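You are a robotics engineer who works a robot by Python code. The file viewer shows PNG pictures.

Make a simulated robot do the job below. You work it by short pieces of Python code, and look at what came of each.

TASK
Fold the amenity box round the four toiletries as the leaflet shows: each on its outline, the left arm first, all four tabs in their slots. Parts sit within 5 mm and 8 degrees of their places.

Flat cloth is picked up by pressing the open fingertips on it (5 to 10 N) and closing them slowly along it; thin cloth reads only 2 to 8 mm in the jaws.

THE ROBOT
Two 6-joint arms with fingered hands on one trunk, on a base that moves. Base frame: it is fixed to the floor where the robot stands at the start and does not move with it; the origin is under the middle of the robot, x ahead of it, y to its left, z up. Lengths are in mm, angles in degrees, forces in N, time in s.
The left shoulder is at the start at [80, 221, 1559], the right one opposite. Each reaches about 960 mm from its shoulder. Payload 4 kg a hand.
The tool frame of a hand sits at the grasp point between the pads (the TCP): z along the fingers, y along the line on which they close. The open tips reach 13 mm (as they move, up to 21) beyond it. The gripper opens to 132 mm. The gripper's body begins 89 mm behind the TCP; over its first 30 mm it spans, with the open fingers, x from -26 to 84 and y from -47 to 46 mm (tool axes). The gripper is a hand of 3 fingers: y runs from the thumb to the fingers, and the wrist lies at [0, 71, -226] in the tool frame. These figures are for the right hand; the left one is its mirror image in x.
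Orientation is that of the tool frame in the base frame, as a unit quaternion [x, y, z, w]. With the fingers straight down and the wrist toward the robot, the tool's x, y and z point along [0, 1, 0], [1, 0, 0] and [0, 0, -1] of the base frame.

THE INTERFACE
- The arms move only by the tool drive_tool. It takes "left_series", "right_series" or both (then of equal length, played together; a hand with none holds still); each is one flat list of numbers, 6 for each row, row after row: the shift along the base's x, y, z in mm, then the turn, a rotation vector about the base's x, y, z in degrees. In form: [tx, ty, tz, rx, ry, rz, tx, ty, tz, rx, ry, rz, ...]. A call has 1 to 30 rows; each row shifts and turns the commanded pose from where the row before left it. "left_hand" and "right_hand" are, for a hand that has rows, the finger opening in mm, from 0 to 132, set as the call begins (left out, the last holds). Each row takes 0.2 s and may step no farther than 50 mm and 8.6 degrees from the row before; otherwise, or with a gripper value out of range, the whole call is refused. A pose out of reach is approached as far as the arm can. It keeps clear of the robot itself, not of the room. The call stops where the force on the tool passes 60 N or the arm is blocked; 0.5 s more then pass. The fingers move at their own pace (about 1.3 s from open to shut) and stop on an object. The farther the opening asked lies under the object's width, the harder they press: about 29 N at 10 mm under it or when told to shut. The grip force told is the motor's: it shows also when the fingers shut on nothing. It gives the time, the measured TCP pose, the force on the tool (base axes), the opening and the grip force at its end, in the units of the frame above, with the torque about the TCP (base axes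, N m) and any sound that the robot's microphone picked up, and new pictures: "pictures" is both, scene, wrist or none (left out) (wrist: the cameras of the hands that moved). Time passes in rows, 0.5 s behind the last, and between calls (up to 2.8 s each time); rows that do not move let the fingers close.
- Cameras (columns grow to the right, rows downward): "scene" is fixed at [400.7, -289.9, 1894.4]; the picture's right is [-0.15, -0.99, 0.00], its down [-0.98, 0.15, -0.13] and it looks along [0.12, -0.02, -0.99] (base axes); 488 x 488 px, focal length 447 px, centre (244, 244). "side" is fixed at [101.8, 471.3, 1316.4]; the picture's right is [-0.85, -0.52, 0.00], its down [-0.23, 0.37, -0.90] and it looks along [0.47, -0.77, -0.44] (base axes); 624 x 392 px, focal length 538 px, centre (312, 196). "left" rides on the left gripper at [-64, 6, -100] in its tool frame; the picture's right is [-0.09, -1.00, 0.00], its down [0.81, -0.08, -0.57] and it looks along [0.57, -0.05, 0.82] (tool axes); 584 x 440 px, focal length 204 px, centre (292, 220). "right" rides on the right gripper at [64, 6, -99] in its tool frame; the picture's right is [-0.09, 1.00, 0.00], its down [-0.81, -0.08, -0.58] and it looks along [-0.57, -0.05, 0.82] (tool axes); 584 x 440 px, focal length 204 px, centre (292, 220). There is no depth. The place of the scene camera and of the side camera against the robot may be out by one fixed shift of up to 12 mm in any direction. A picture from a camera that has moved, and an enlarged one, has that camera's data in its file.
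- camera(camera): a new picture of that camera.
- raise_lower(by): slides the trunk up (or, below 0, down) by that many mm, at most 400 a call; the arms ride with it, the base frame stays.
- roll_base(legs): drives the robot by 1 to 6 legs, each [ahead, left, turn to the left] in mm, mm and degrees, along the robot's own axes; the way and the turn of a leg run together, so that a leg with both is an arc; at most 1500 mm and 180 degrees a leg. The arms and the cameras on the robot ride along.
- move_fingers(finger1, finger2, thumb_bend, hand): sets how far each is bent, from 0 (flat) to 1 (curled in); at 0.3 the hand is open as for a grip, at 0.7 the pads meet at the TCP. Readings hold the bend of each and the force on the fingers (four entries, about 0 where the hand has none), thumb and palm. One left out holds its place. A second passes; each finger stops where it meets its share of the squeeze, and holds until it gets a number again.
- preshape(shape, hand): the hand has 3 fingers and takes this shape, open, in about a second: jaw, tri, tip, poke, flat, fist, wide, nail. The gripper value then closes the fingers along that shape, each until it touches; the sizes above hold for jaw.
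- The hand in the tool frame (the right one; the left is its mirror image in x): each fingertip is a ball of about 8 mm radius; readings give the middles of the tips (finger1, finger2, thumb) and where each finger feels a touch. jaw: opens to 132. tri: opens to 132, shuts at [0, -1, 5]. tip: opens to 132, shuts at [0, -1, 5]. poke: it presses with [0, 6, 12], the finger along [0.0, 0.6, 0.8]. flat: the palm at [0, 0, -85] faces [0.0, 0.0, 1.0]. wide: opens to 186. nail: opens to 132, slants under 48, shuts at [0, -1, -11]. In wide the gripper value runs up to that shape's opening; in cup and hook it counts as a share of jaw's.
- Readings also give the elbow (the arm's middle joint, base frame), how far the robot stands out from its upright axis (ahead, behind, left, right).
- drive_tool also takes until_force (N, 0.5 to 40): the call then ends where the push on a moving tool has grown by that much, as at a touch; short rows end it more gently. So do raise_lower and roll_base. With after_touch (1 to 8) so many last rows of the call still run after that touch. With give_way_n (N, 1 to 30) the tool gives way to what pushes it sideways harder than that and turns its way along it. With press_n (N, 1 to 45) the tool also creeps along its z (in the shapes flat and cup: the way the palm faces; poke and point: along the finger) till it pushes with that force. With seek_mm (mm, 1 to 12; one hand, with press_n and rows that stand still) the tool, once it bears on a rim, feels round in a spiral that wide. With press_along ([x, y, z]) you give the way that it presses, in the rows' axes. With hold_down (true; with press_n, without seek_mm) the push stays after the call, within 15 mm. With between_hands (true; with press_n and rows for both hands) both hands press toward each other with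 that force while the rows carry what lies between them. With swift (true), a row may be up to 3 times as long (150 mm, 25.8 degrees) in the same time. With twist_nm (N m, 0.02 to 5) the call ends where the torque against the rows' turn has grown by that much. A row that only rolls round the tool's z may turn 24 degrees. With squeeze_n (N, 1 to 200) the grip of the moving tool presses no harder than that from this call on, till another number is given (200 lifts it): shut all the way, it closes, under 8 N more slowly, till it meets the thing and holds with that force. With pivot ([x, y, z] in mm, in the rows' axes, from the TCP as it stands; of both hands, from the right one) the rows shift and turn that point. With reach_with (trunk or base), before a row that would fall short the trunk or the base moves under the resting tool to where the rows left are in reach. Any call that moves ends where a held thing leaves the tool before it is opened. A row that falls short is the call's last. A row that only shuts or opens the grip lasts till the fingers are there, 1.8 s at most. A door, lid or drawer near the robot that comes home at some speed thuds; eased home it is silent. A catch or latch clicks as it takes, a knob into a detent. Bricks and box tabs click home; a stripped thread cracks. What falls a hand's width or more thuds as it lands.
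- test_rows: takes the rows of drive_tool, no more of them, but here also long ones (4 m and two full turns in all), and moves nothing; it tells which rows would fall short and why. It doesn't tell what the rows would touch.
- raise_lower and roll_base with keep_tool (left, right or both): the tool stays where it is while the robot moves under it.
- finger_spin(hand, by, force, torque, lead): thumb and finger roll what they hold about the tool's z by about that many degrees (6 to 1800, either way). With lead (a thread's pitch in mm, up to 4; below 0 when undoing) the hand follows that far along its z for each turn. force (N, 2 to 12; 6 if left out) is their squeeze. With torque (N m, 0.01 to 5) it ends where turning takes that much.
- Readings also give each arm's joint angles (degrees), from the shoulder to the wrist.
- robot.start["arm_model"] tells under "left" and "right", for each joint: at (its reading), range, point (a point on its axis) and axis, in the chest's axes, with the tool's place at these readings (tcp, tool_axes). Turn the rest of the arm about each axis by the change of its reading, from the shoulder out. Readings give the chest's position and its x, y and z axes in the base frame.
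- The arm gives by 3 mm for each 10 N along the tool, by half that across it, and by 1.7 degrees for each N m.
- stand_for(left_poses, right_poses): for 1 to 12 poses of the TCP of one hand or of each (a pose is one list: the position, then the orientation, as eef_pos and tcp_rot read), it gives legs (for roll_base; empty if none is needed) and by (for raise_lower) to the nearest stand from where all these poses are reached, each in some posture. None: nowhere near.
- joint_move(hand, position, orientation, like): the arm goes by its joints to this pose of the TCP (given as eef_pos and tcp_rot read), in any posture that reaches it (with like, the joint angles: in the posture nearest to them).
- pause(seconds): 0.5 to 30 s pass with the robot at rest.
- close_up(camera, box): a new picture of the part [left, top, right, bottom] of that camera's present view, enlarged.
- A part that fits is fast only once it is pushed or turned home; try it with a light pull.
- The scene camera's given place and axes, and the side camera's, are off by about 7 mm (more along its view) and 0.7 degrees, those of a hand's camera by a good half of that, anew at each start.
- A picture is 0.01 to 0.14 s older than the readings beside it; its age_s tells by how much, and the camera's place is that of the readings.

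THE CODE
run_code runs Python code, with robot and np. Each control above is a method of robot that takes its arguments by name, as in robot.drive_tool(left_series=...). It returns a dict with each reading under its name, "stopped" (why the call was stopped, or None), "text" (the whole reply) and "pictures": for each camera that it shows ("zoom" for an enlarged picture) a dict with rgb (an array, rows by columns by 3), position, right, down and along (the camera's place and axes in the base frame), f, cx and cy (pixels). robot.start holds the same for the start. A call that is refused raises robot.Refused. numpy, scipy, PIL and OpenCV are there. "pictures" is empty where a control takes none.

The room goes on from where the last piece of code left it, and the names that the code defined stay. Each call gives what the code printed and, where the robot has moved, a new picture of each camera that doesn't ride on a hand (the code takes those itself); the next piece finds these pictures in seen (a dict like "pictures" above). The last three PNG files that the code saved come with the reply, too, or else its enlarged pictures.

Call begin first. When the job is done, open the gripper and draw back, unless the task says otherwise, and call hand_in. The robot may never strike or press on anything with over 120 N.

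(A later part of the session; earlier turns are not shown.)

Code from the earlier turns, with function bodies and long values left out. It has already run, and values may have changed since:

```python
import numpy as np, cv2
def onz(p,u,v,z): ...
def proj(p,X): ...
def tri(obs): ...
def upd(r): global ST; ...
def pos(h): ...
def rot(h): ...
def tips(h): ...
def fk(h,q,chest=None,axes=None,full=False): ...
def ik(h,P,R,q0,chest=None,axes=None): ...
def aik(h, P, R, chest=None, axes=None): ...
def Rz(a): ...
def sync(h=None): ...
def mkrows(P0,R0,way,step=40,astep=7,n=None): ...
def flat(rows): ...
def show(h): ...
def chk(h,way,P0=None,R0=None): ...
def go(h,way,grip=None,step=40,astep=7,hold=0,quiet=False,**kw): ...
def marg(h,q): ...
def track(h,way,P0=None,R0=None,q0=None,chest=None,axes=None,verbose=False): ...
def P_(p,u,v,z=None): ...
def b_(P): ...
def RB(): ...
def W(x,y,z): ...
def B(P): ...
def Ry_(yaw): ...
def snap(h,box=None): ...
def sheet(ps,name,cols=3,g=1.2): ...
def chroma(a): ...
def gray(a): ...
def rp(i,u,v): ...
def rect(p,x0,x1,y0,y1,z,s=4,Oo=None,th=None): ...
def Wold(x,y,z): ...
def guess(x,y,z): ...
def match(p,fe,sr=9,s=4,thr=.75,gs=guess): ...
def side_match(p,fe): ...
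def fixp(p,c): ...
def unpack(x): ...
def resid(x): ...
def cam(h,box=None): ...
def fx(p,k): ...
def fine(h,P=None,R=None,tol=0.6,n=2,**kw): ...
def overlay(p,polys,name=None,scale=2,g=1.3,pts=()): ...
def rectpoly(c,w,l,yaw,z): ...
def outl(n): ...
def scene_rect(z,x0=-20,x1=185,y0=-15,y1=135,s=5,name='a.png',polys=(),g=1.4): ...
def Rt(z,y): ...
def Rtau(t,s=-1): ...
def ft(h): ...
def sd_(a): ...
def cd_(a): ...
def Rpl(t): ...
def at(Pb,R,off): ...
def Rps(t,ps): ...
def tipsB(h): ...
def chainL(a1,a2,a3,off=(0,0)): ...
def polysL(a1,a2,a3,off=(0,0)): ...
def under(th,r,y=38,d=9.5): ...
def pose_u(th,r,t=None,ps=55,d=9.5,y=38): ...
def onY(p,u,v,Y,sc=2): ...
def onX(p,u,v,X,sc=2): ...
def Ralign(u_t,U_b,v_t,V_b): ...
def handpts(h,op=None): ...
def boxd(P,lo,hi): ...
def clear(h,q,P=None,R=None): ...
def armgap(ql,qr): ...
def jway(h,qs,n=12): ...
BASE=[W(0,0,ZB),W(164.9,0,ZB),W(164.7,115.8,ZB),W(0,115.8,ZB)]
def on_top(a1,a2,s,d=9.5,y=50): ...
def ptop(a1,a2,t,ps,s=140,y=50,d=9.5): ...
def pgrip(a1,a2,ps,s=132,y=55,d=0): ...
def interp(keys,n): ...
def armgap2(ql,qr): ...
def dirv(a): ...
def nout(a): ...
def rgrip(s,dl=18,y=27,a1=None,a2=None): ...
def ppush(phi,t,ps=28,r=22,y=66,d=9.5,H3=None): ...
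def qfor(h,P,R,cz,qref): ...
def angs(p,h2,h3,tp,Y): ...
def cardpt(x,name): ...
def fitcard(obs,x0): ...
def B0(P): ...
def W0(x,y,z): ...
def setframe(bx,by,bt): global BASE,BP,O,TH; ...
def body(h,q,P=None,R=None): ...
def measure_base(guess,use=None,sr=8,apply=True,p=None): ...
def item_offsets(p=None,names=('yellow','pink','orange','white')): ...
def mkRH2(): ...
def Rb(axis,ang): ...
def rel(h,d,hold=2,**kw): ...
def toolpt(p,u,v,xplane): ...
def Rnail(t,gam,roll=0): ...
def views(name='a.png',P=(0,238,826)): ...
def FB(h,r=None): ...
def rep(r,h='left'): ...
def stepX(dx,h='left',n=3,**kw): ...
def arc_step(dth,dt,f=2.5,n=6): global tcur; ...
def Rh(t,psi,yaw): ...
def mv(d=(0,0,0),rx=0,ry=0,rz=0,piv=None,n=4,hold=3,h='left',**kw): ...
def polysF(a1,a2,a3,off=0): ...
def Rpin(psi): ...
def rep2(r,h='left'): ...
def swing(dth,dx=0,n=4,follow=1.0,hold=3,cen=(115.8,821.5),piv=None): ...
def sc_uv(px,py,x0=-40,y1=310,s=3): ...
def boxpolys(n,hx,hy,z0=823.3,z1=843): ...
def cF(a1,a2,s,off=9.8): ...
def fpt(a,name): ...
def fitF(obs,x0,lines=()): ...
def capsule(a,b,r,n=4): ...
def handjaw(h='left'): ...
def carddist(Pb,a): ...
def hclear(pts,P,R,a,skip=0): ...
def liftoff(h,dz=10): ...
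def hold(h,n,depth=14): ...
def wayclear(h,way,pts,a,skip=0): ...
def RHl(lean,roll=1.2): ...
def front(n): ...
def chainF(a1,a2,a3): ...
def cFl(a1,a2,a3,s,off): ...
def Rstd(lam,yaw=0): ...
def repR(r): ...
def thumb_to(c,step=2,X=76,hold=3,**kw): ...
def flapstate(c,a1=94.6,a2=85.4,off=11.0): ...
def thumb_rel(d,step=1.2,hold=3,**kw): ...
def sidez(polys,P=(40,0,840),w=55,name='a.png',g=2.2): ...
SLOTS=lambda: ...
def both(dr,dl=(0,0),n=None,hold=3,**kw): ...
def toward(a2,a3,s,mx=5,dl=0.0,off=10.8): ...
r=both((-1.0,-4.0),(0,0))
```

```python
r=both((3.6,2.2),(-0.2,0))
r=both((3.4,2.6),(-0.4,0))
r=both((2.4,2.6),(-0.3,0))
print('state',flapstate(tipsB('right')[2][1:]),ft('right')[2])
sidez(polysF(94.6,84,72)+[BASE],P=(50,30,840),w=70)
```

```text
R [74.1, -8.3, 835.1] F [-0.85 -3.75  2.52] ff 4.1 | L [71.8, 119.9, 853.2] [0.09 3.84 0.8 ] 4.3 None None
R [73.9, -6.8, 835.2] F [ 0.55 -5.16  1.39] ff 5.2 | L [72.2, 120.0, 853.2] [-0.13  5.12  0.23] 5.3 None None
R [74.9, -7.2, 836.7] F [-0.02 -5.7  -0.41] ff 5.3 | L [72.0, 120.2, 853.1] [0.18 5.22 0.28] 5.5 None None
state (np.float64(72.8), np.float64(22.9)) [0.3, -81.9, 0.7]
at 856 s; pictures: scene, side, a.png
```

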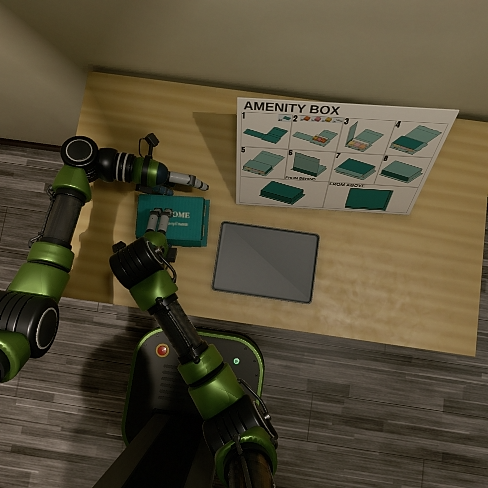

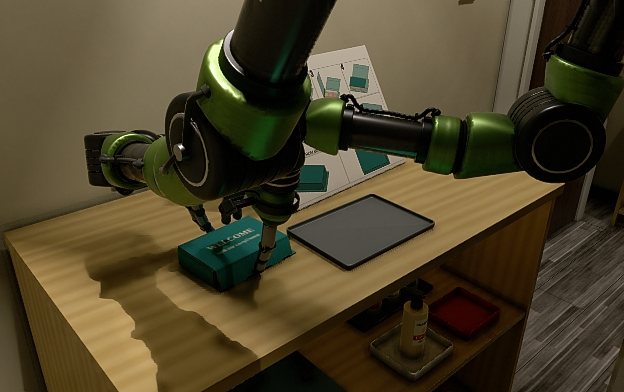

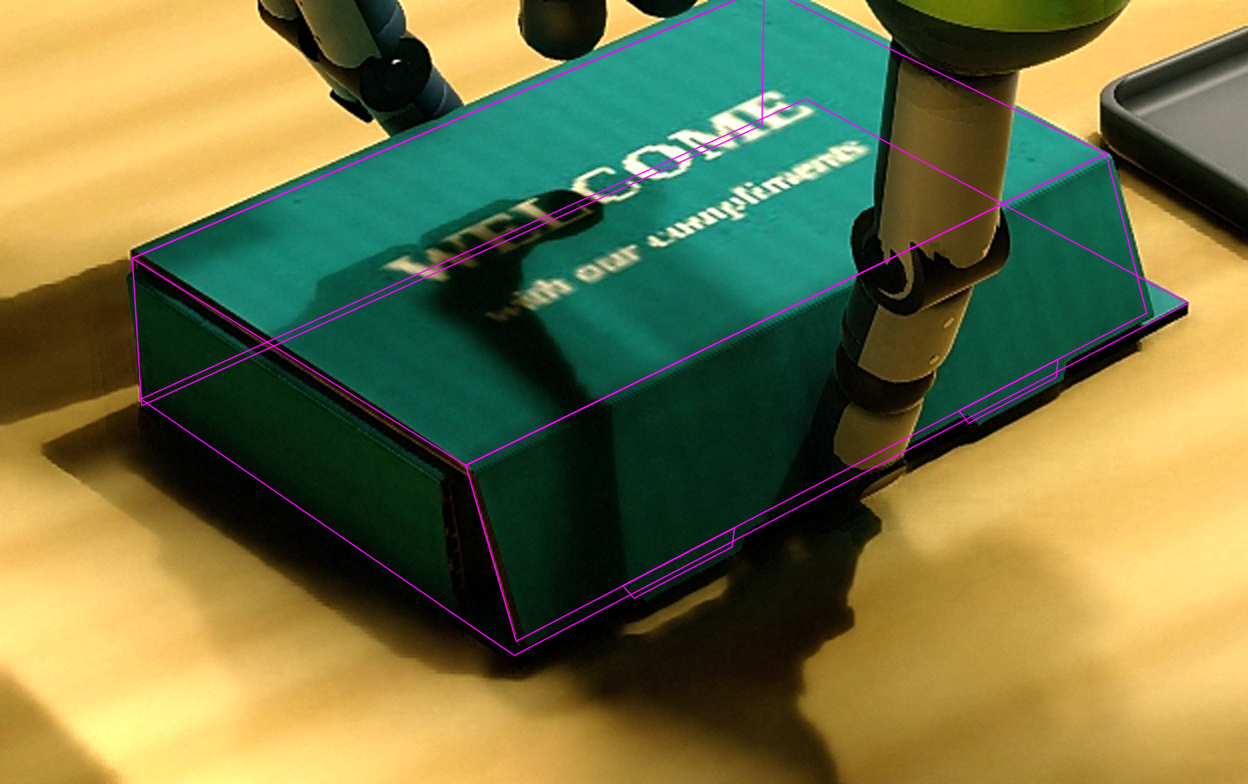

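```python
r=both((1.8,3.2),(-0.1,0))
r=both((2.2,2.6),(-0.1,0))
print(ft('right')[2])
sidez(polysF(94.6,82,77)+[BASE],P=(50,30,840),w=70)
x=measure_base(BP,apply=False,use=['NR','FR'])
```

```text
R [74.1, -5.4, 840.3] F [ 0.54 -5.47 -0.39] ff 5.7 | L [72.0, 120.5, 853.1] [-0.3   6.07  0.19] 5.9 None None
R [73.2, -2.7, 843.3] F [ 0.65 -6.07 -0.71] ff 5.5 | L [71.9, 120.5, 853.1] [0.1  6.12 0.12] 5.7 None None
[0.3, -81.9, 0.7]
base [-7.45 -1.05  4.7 ] n 2 res 0.1 {'NR': ([0.0, 0.8], 1.0), 'FR': ([-0.6, 0.6], 1.0)}
at 859 s; pictures: scene, side, a.png
```

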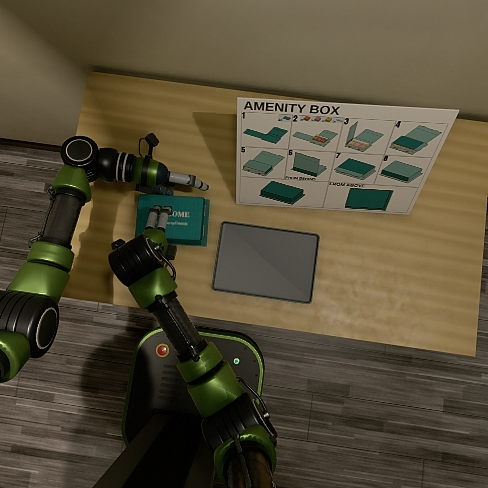

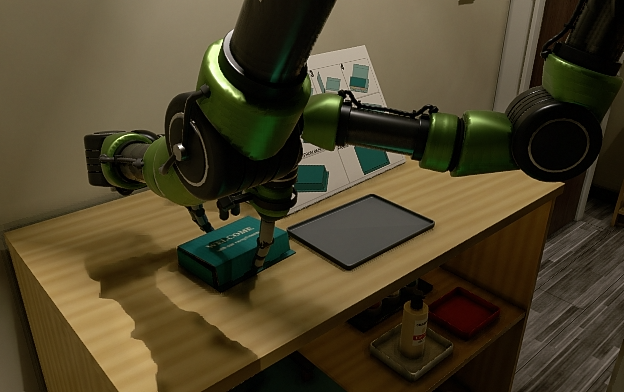

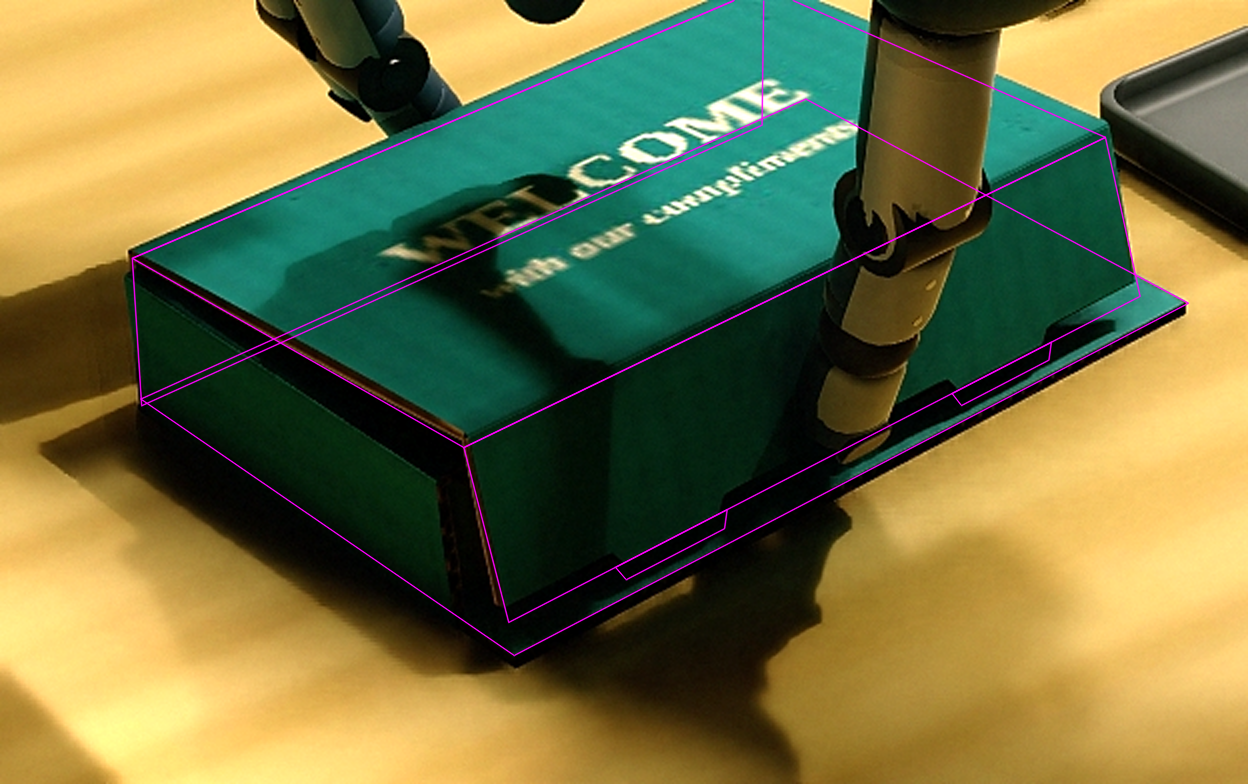

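```python
setframe(-7.45,-1.05,4.7)
r=both((3.0,0.5),(-0.1,0))
r=both((2.4,0.4),(-0.1,0))
print(ft('right')[2])
p=sidez(polysF(94.6,82,94)[2:]+SLOTS(),P=(35,12,835),w=38)
pr=cam('right'); c=proj(pr,W(45,10,826)); 
overlay(cam('right',[int(c[0]-60),int(c[1]-60),int(c[0]+60),int(c[1]+60)]),polysF(94.6,82,94)[2:]+SLOTS(),'b.png',g=2.2)
x=measure_base(BP,apply=False,use=['NL','NR','FR'])
```

```text
R [74.0, 0.5, 842.8] F [ 0.64 -6.18 -0.21] ff 5.9 | L [72.6, 120.3, 853.1] [-0.38  6.18 -0.25] 6.0 None None
R [74.6, 2.6, 843.2] F [ 0.25 -6.47 -0.45] ff 6.0 | L [72.6, 120.3, 853.1] [-0.14  6.01 -0.02] 6.1 None None
[0.3, -81.9, 0.7]
base [-7.04 -1.1   4.8 ] n 2 res 0.0 {'NL': ([4.8, -8.0], 0.12), 'NR': ([0.4, 0.2], 1.0), 'FR': ([0.2, 0.2], 1.0)}
at 862 s; pictures: scene, side, a.png, b.png
```

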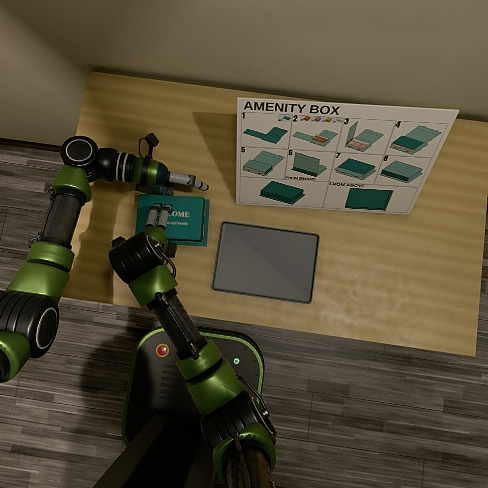

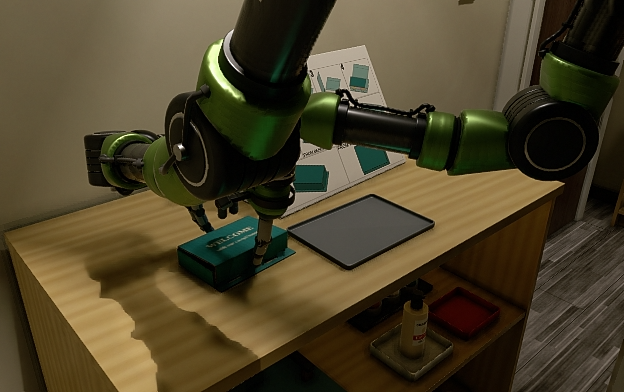

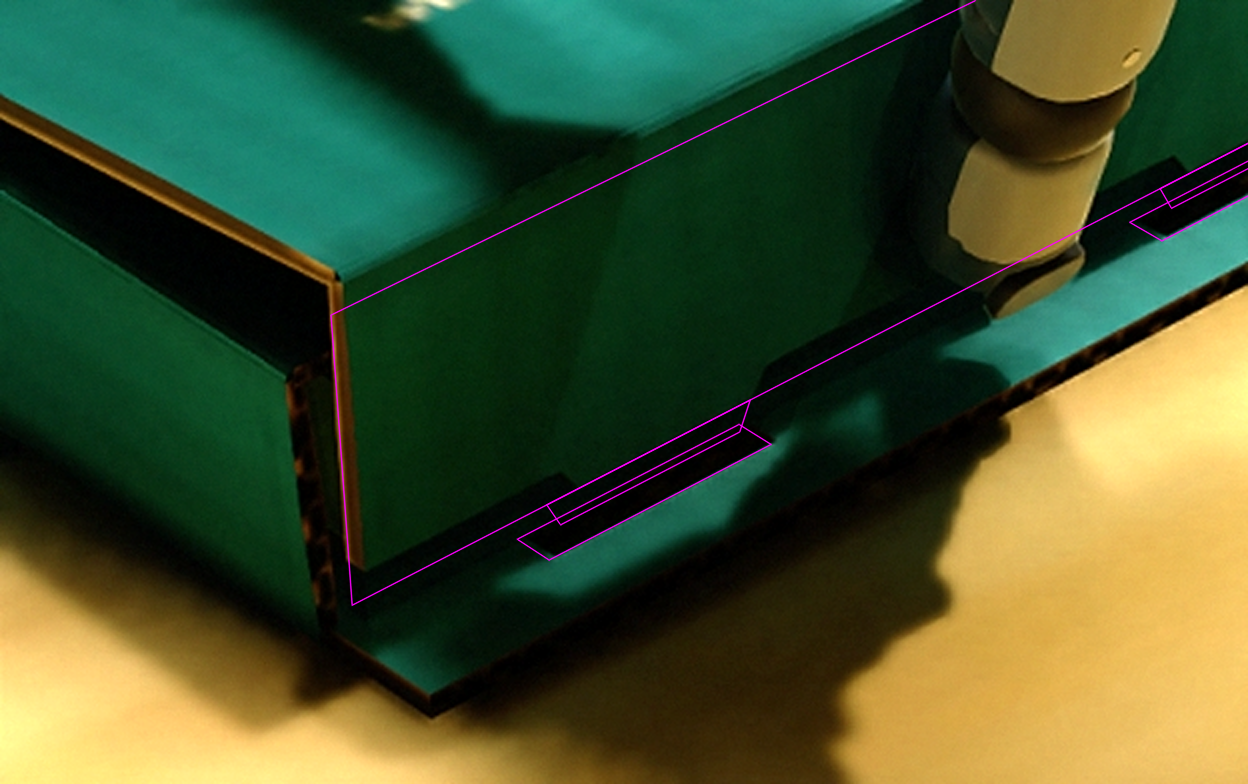

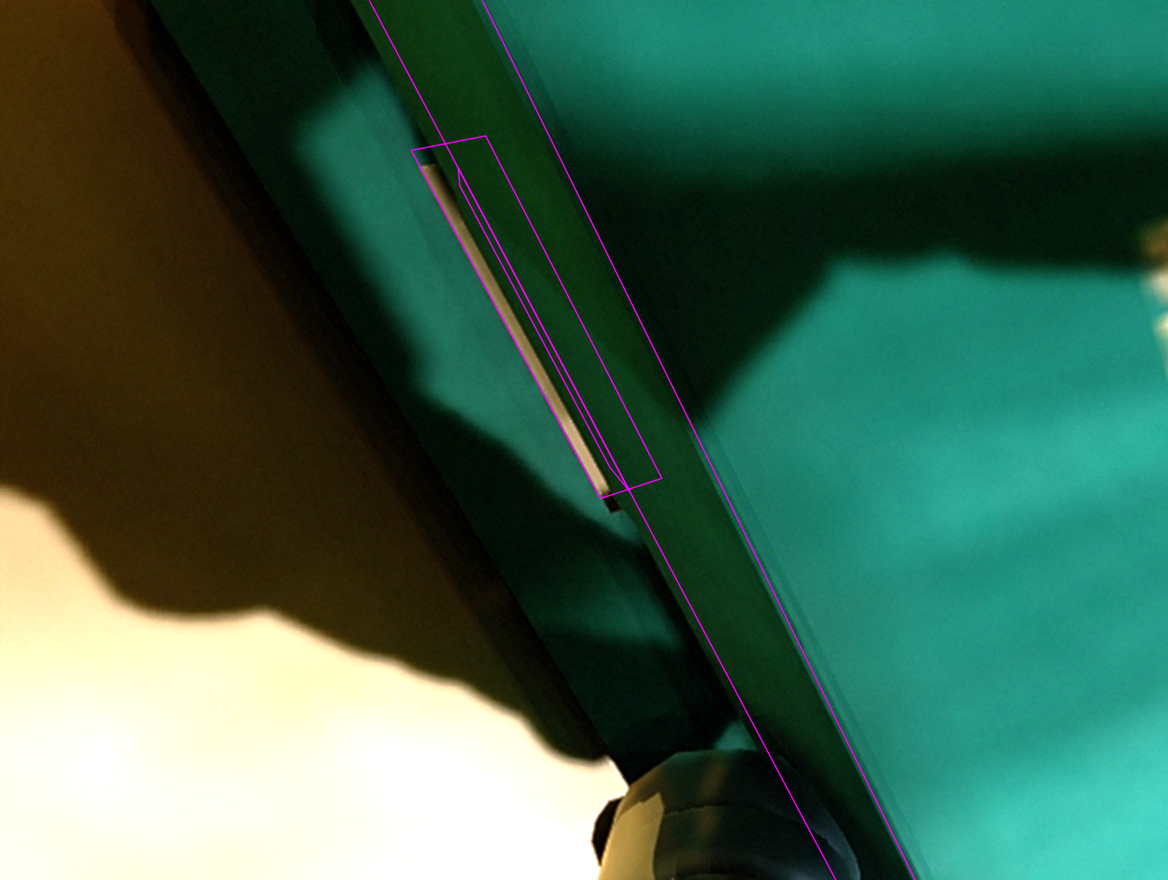

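```python
for n,uv in (('H3',(334,281)),('flapend mid',(358,567)),('flapend outer',(366,569)),('base corner top',(431,692)),('leftwall top',(296,376))):
    print(n,onX(p,*uv,0.3).round(1))
print(chainF(94.6,80,95))
```

```text
H3 [  0.3   9.8 865.4]
flapend mid [  0.3   9.6 833.1]
flapend outer [  0.3   8.3 833.5]
base corner top [  0.3  -0.8 823.8]
leftwall top [  0.3  17.3 851.2]
[[115.8  821.6 ]
 [113.08 855.39]
 [ 10.54 865.08]
 [ 10.31 831.88]
 [ 10.28 828.78]]
at 862 s; pictures: none, as the robot has not moved
```

```python
r=both((0.9,0),(0,0),n=2,hold=1)
r=both((0.0,-4.5),(0,0))
print(ft('right')[2])
p=sidez(SLOTS(),P=(35,12,835),w=38)
pr=cam('right'); c=proj(pr,W(45,10,826)); 
overlay(cam('right',[int(c[0]-60),int(c[1]-60),int(c[0]+60),int(c[1]+60)]),[],'b.png',g=2.2)
```

```text
R [74.8, 3.0, 845.3] F [ 0.95 -4.91  0.1 ] ff 5.9 | L [72.6, 120.3, 853.1] [-0.93  4.81 -0.4 ] 6.0 None None
R [75.3, 2.2, 839.2] F [-0.24 -4.9   0.16] ff 5.0 | L [72.6, 119.9, 853.1] [0.11 5.38 0.13] 5.5 None None
[0.3, -81.9, 0.7]
at 865 s; pictures: scene, side, a.png, b.png
```

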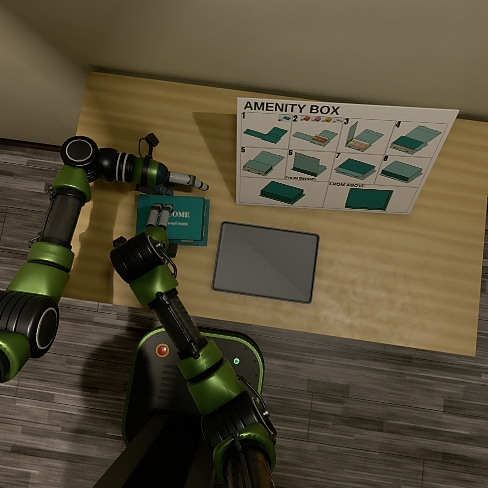

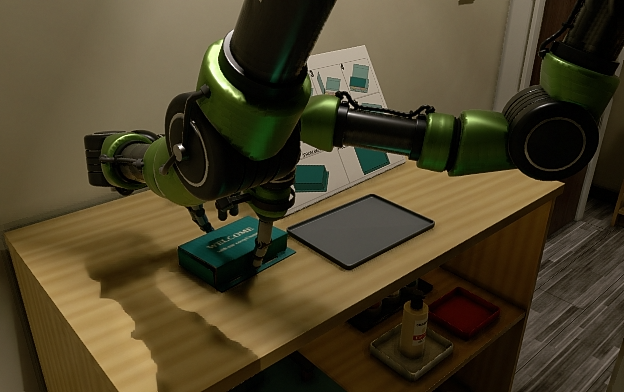

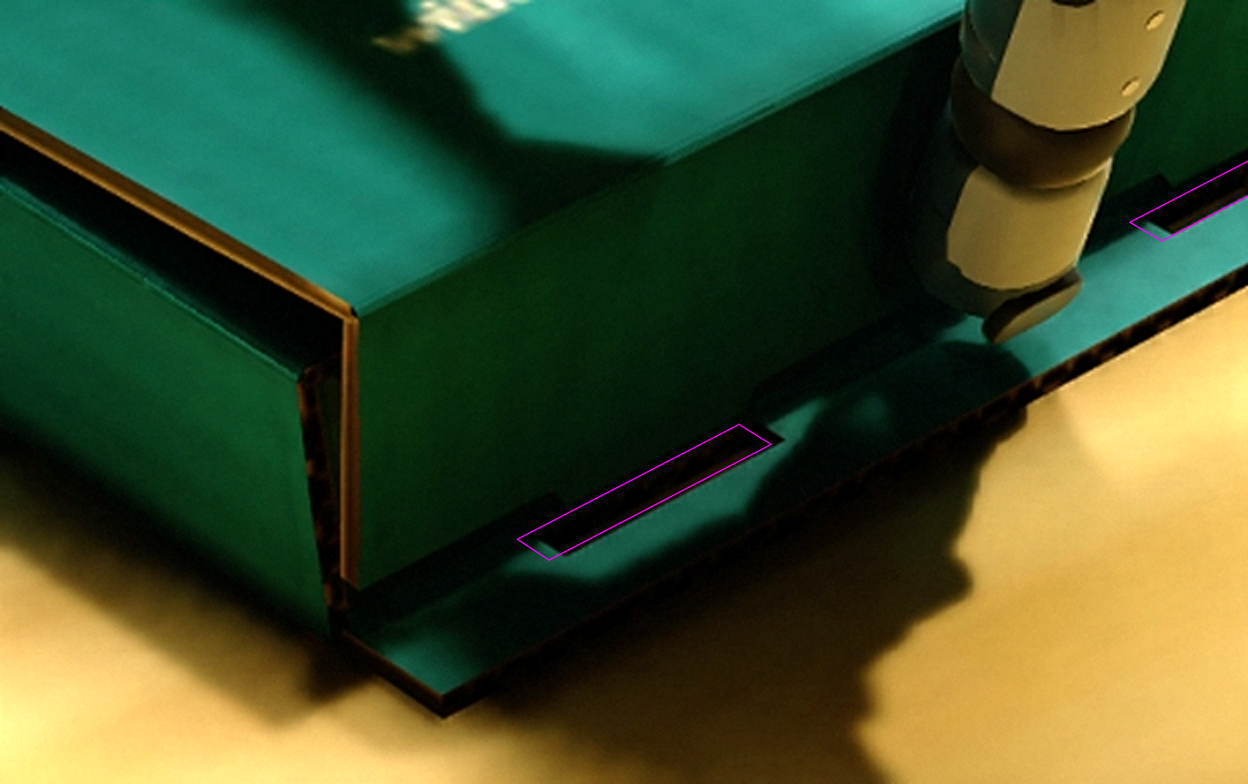

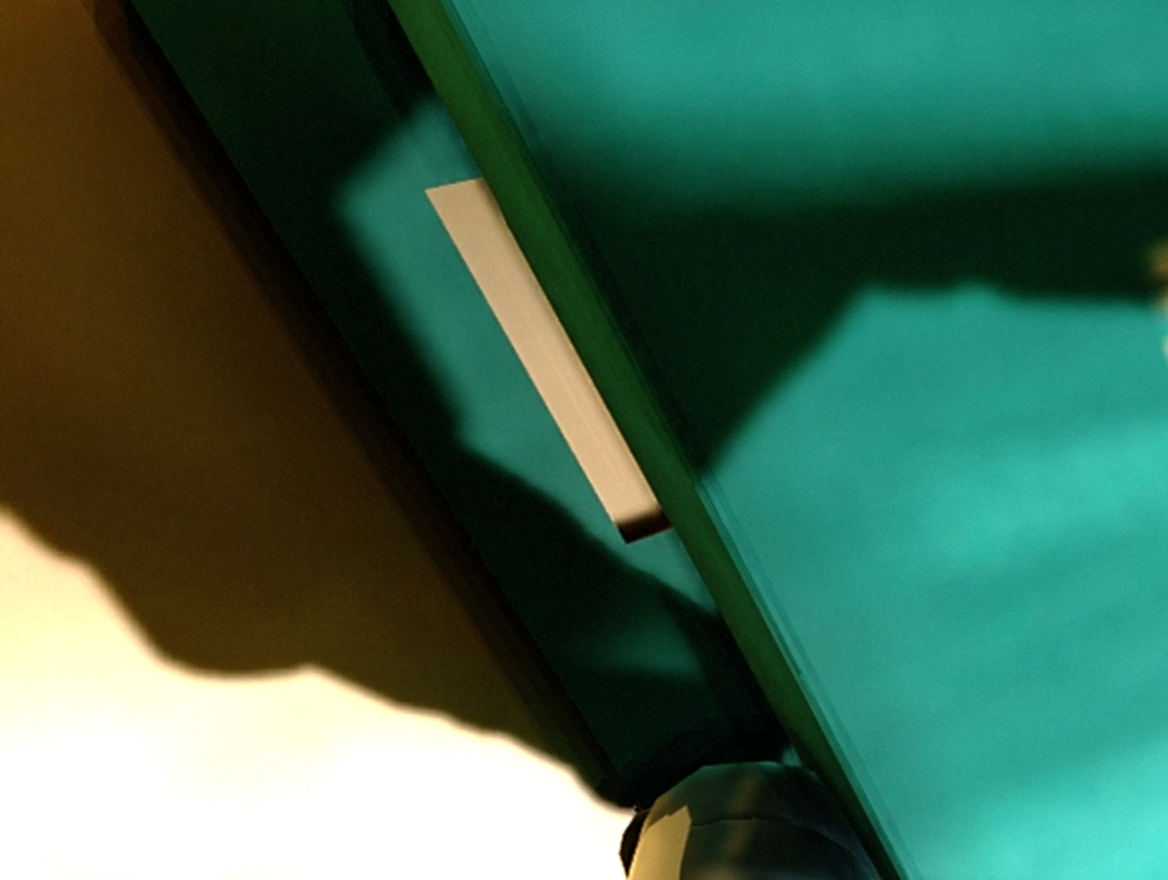

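```python
x=measure_base(BP,apply=True,use=['NR','FR'])
def edge(p,h3,fe,bc):
    a,b,c=[onX(p,*uv,0.3)[1:] for uv in(h3,fe,bc)]; o=c-np.array([0,823.1]); a=a-o;b=b-o
    d=(b-a)/np.linalg.norm(b-a); print('H3',a.round(1),'shoulder',b.round(1),'tab tip',(b+3.1*d).round(1),'abs angle',round(np.degrees(np.arctan2(d[1],d[0]))%360,1),'off',o.round(1))
edge(p,(350,317),(349,585),(441,695))
```

```text
base [-6.16 -2.07  5.2 ] n 2 res 0.1 {'NR': ([1.2, 0.4], 1.0), 'FR': ([0.2, 0.2], 1.0)}
H3 [  9.9 861.4] shoulder [ 13.6 829.1] tab tip [ 13.9 826. ] abs angle 276.4 off [ 0.5 -0.3]
at 865 s; pictures: 1053_zoom.png
```

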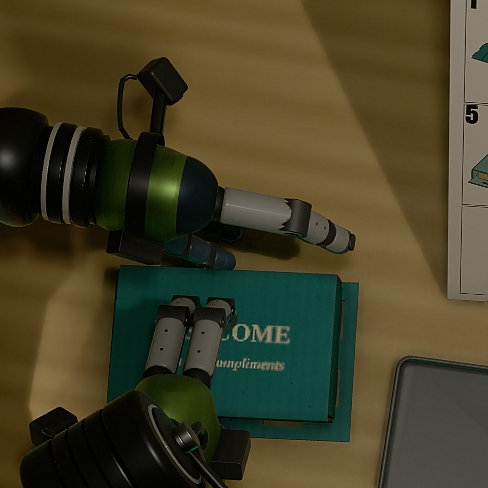

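```python
r=both((-1.5,-1.0),(0.3,0),n=3)
x=measure_base(BP,apply=True,use=['NR','FR'])
p=sidez(SLOTS(),P=(35,12,835),w=38)
pr=cam('right'); c=proj(pr,W(45,10,826)); 
overlay(cam('right',[int(c[0]-60),int(c[1]-60),int(c[0]+60),int(c[1]+60)]),[],'b.png',g=2.2)
```

```text
R [72.6, 4.1, 840.1] F [-0.   -4.23 -0.09] ff 4.2 | L [73.0, 120.4, 852.7] [-0.55  4.08  0.37] 4.1 None None
base [-6.37 -1.93  4.9 ] n 2 res 0.1 {'NR': ([-0.2, -0.6], 1.0), 'FR': ([0.4, -0.8], 1.0)}
at 866 s; pictures: scene, side, a.png, b.png
```

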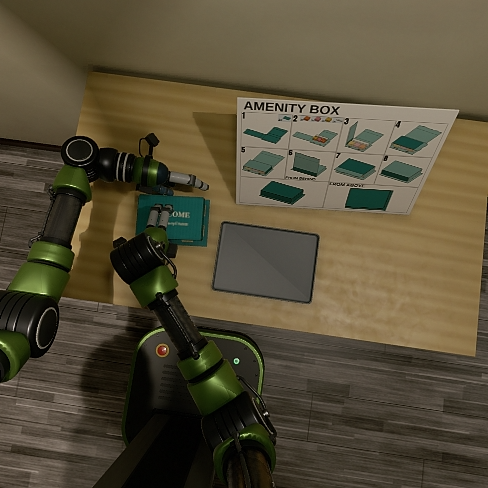

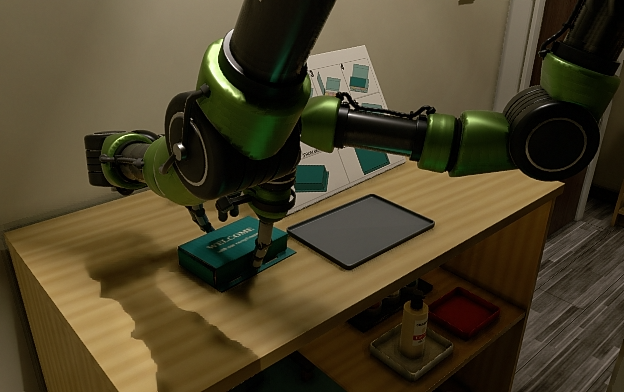

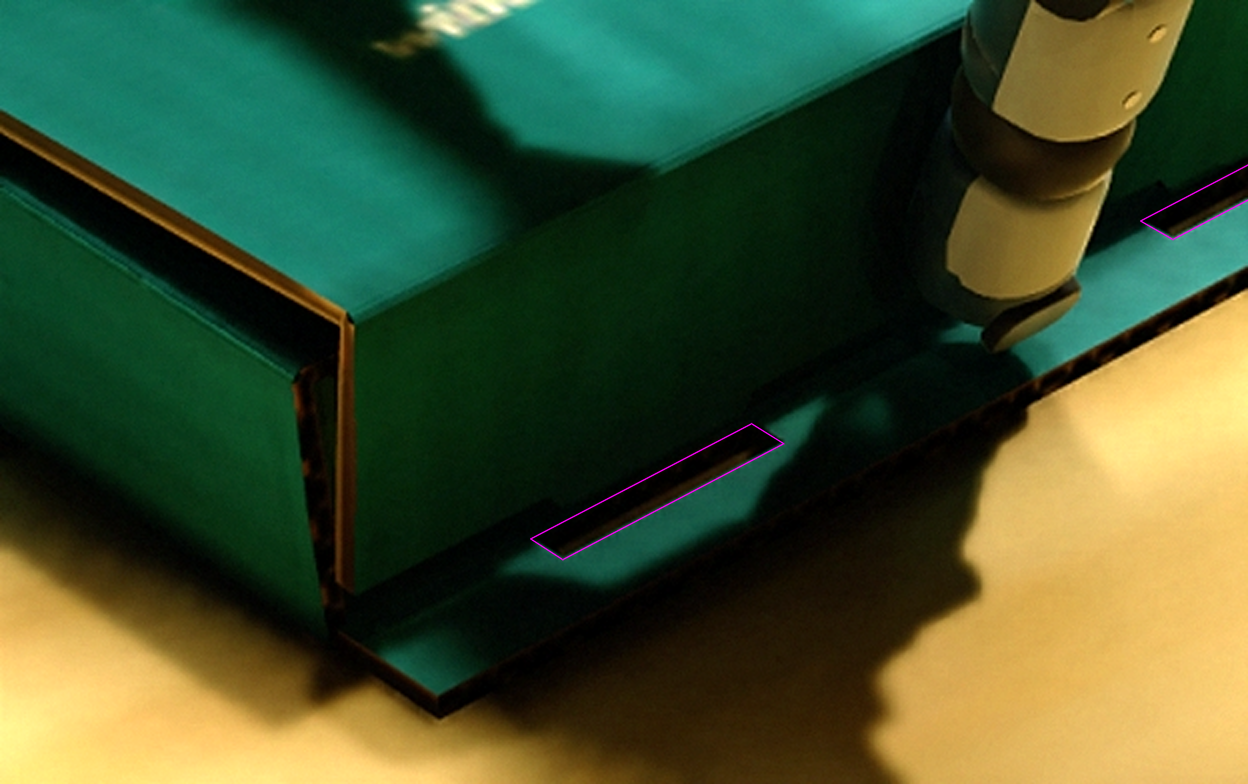

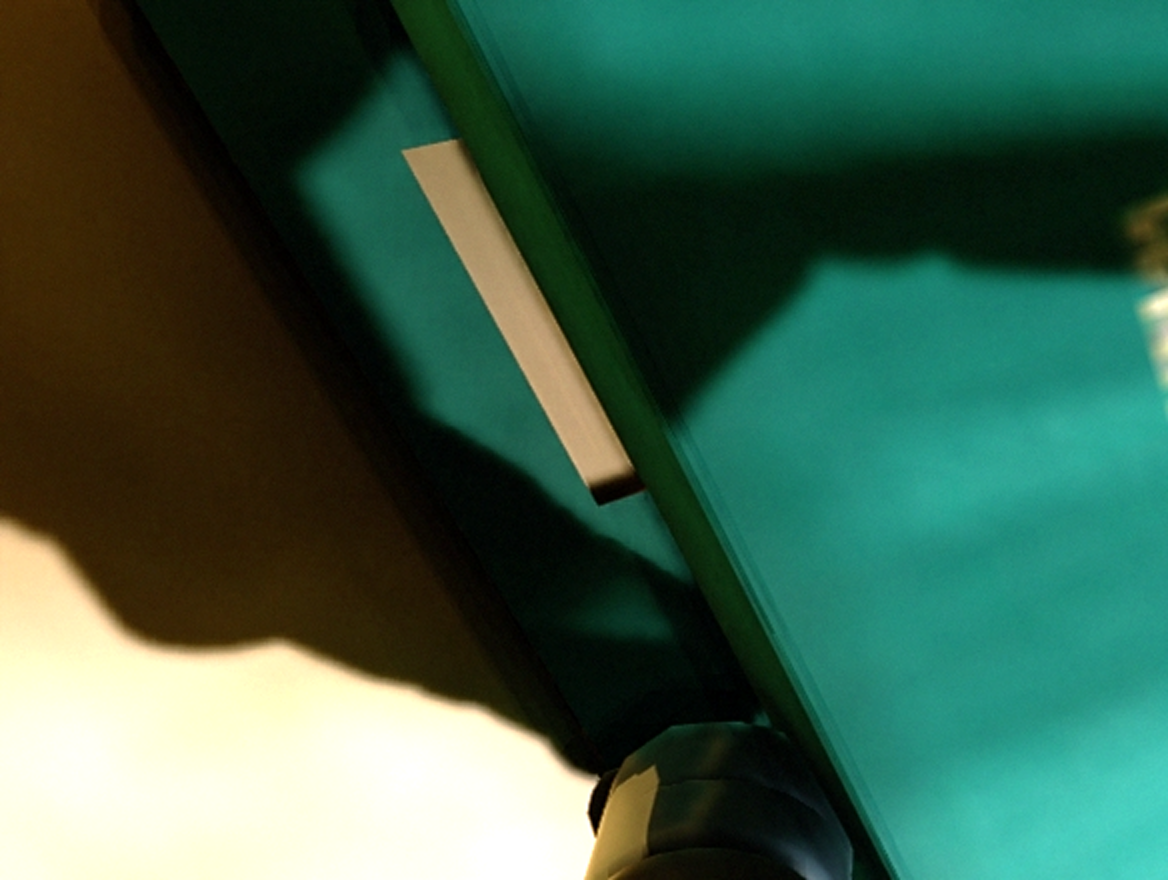

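```python
edge(p,(347,322),(344,590),(438,695))
r=both((-1.8,-0.6),(0.2,0),n=3)
x=measure_base(BP,apply=True,use=['NR','FR'])
p=sidez(SLOTS(),P=(35,12,835),w=38)
pr=cam('right'); c=proj(pr,W(45,10,826)); 
overlay(cam('right',[int(c[0]-60),int(c[1]-60),int(c[0]+60),int(c[1]+60)]),[],'b.png',g=2.2)
```

```text
H3 [ 10.  860.7] shoulder [ 14.1 828.3] tab tip [ 14.4 825.2] abs angle 277.0 off [ 0.5 -0.3]
R [74.4, 3.8, 838.8] F [-0.05 -3.64  0.11] ff 3.7 | L [72.0, 121.4, 853.1] [0.02 3.48 0.38] 3.7 None None
base [-6.33 -2.31  5.  ] n 2 res 0.1 {'NR': ([0.0, -0.0], 1.0), 'FR': ([-0.2, -0.2], 1.0)}
at 867 s; pictures: scene, side, a.png, b.png
```

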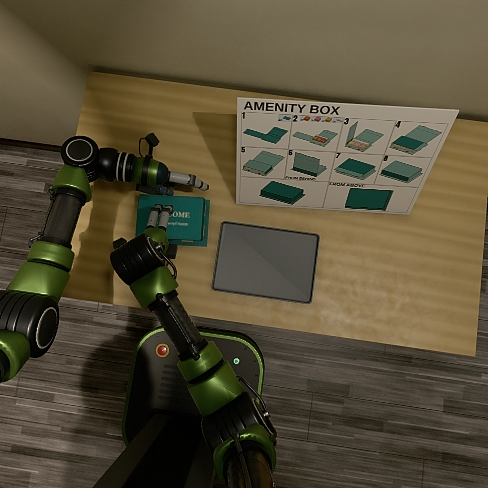

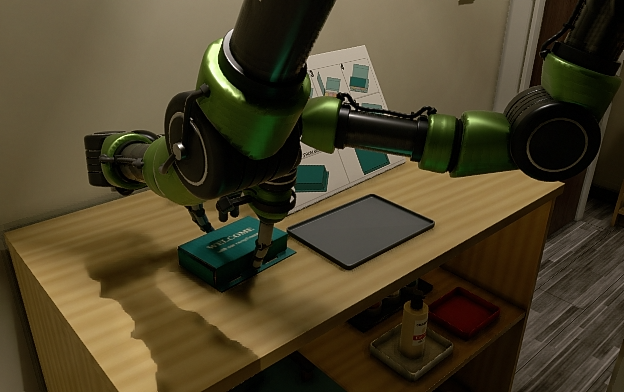

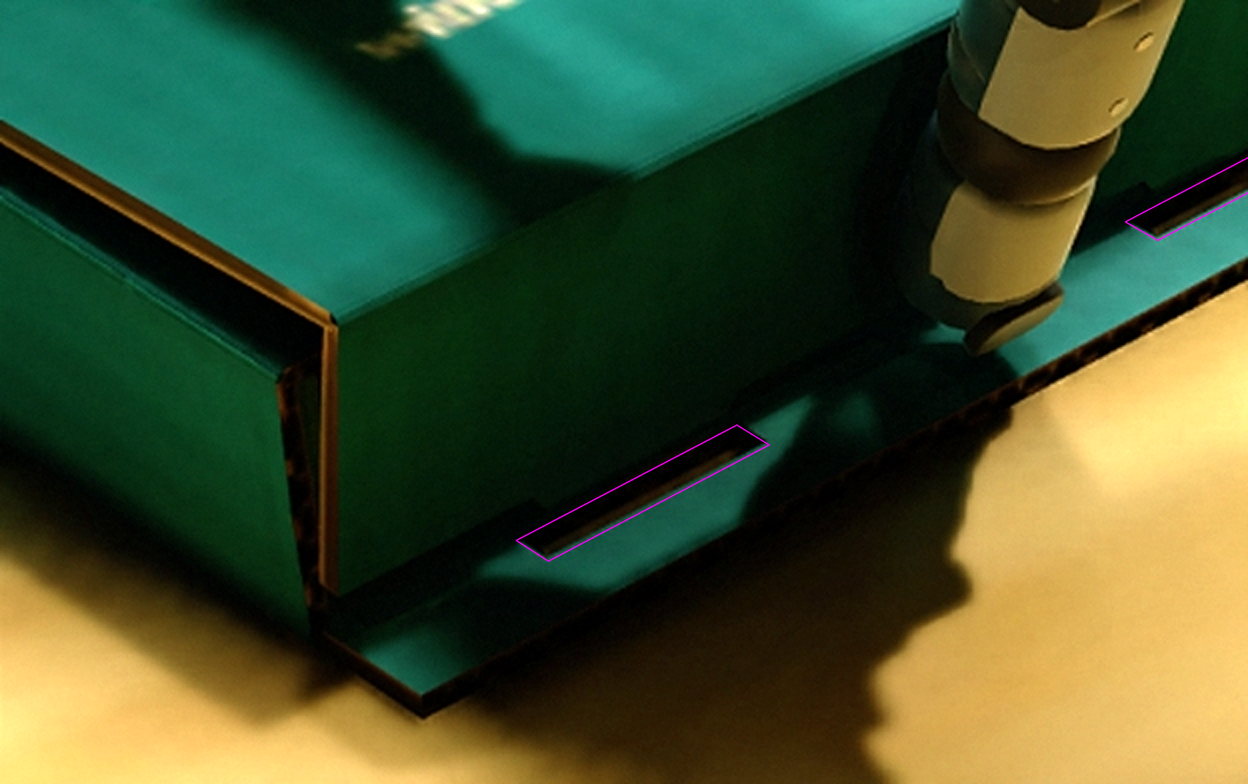

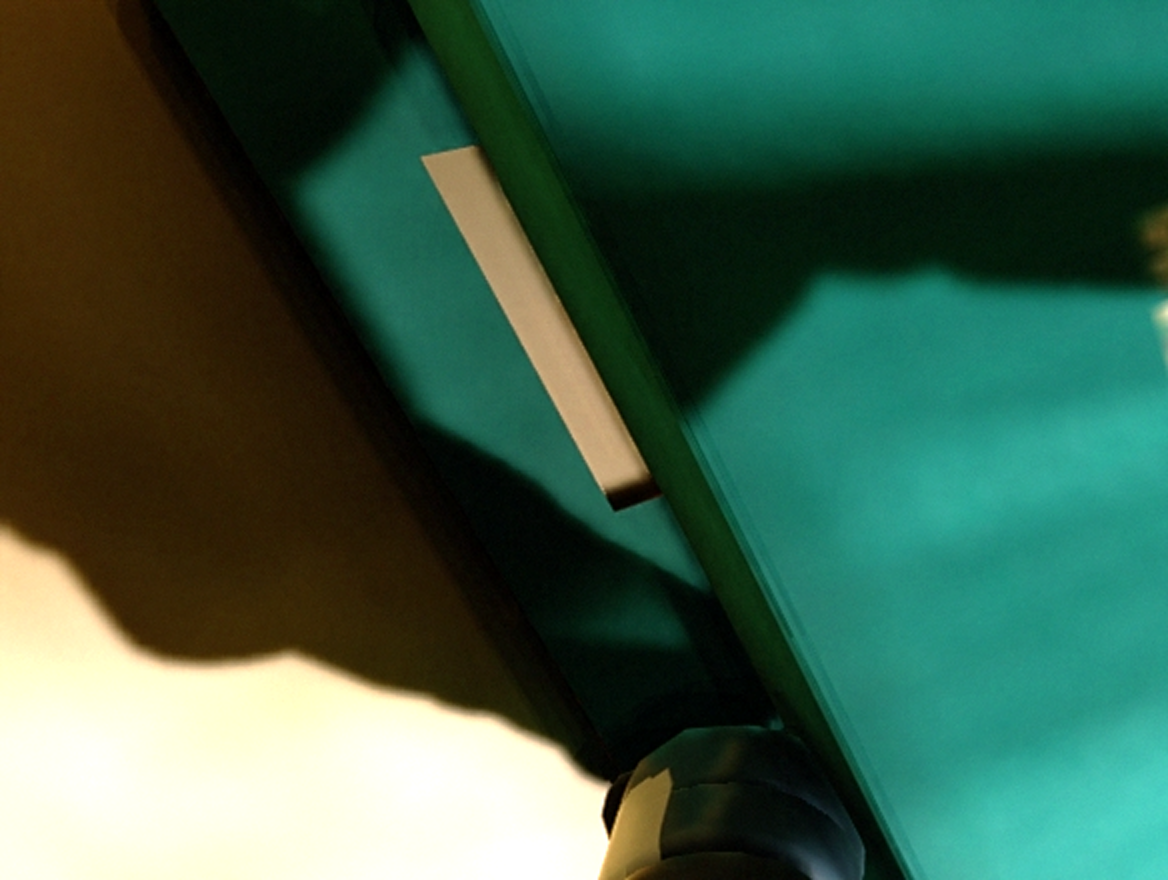

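```python
def slotw(name=None):
    pr=cam('right'); c=proj(pr,W(45,10,826)); z=cam('right',[int(c[0]-60),int(c[1]-60),int(c[0]+60),int(c[1]+60)])
    if name: overlay(z,[],name,g=2.2)
    a=z['rgb'].astype(int); m=((a[...,0]>a[...,1]+4)&(a[...,0]>45)).astype(np.uint8)
    n,lab,st,cen=cv2.connectedComponentsWithStats(m); cs=proj(z,W(36,10.5,822))
    k=[i for i in range(1,n) if st[i,4]>100 and np.linalg.norm(cen[i]-cs)<45]
    if not k: return 0
    rows=(lab==k[0]).sum(1); return float(2*np.median(rows[rows>0]))
print(slotw())
for i in range(6):
    r=both((-1.3,0),(0.12,0),n=2); w=slotw(); print('   width',w,ft('right')[2])
    if w<37: break
x=measure_base(BP,apply=True,use=['NR','FR'])
p=sidez(SLOTS(),P=(35,12,835),w=38); slotw('b.png')
```

```text
58.0
R [74.4, 3.6, 838.7] F [ 0.29 -3.19  0.03] ff 3.4 | L [71.9, 121.8, 852.9] [-0.29  3.31  0.85] 3.4 None None
   width 58.0 [-1.1, -80.0, 2.0]
R [74.4, 2.8, 838.7] F [ 0.19 -3.19  0.06] ff 3.1 | L [72.5, 121.9, 853.3] [-0.34  3.29 -0.07] 3.2 None None
   width 42.0 [0.3, -79.5, 1.8]
R [74.5, 3.7, 839.0] F [ 0.39 -2.57  0.07] ff 2.8 | L [72.6, 121.9, 853.3] [-0.31  3.46 -0.12] 3.2 None None
   width 20.0 [0.0, -78.9, 3.3]
base [-6.18 -1.83  4.8 ] n 2 res 0.1 {'NR': ([0.2, -0.0], 1.0), 'FR': ([0.6, -0.2], 1.0)}
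at 871 s; pictures: scene, side, a.png, b.png
```

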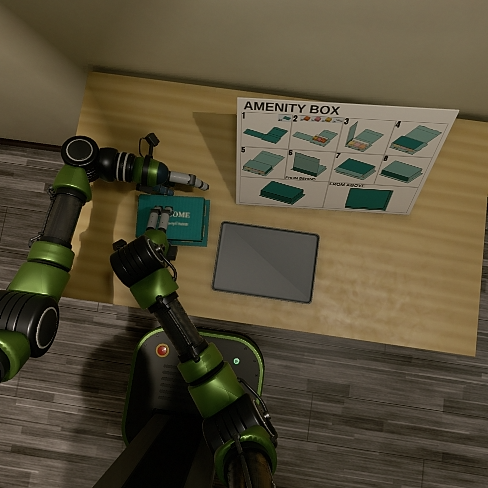

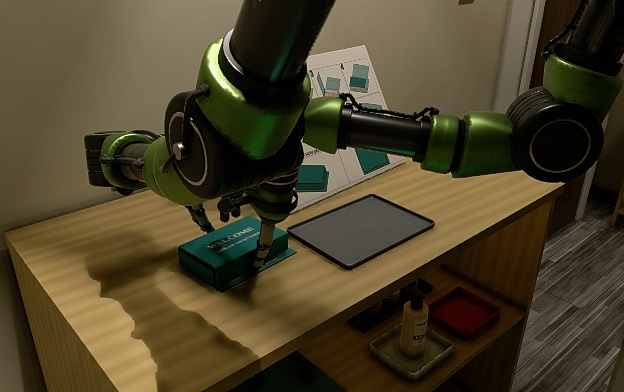

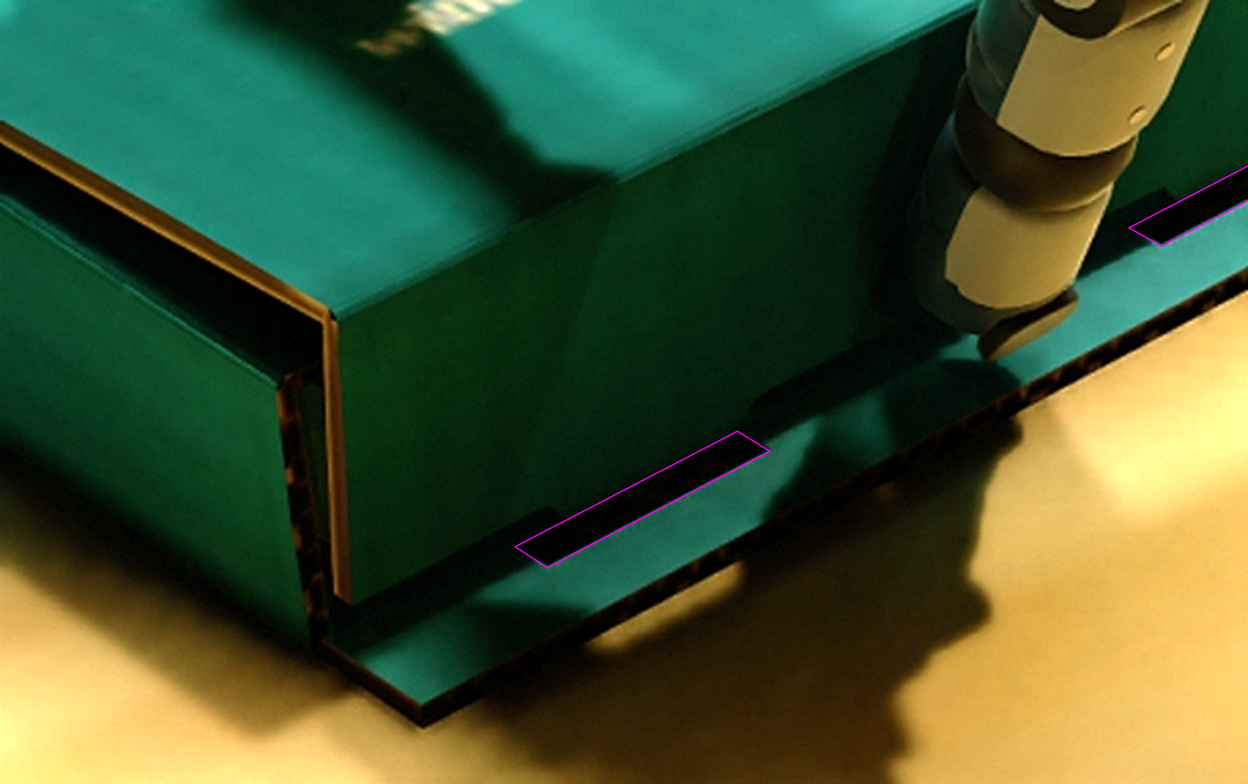

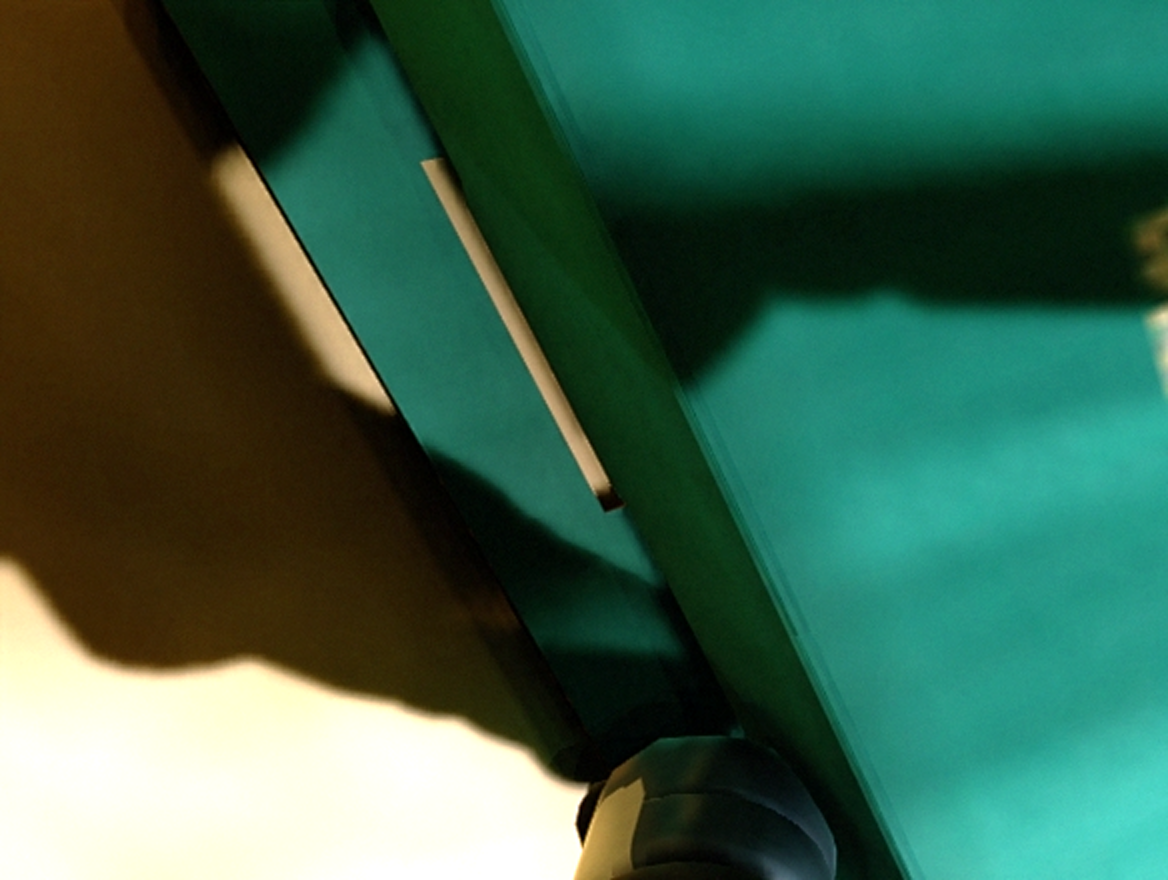

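```python
edge(p,(330,317),(343,598),(423,705))
for i in range(3):
    r=both((0.0,-2.0),(0,0),n=3); w=slotw(); print('   width',w,ft('right')[2])
    if r.get('heard') or FB('right',r)[2]>2.2: break
p=sidez(SLOTS(),P=(35,12,835),w=38); slotw('b.png')
```

```text
H3 [ 10.2 862.1] shoulder [ 11.7 829.6] tab tip [ 11.8 826.5] abs angle 272.7 off [ 0.3 -0.4]
R [73.8, 3.9, 837.5] F [ 0.65 -2.83  0.43] ff 2.7 | L [72.0, 121.6, 853.3] [-0.03  2.86  0.07] 3.1 None None
   width 22.0 [0.0, -78.9, 3.3]
R [74.5, 3.2, 834.4] F [-0.45 -2.64  0.43] ff 2.6 | L [72.0, 121.5, 853.1] [0.15 3.   0.03] 3.0 None None
   width 24.0 [0.0, -78.9, 3.3]
R [74.0, 2.7, 834.1] F [ 0.01 -3.23  1.68] ff 3.0 | L [72.0, 121.5, 853.3] [-0.24  3.16  0.14] 3.0 None click, click
   width 26.0 [-0.2, -78.1, 3.4]
at 875 s; pictures: scene, side, a.png, b.png
```

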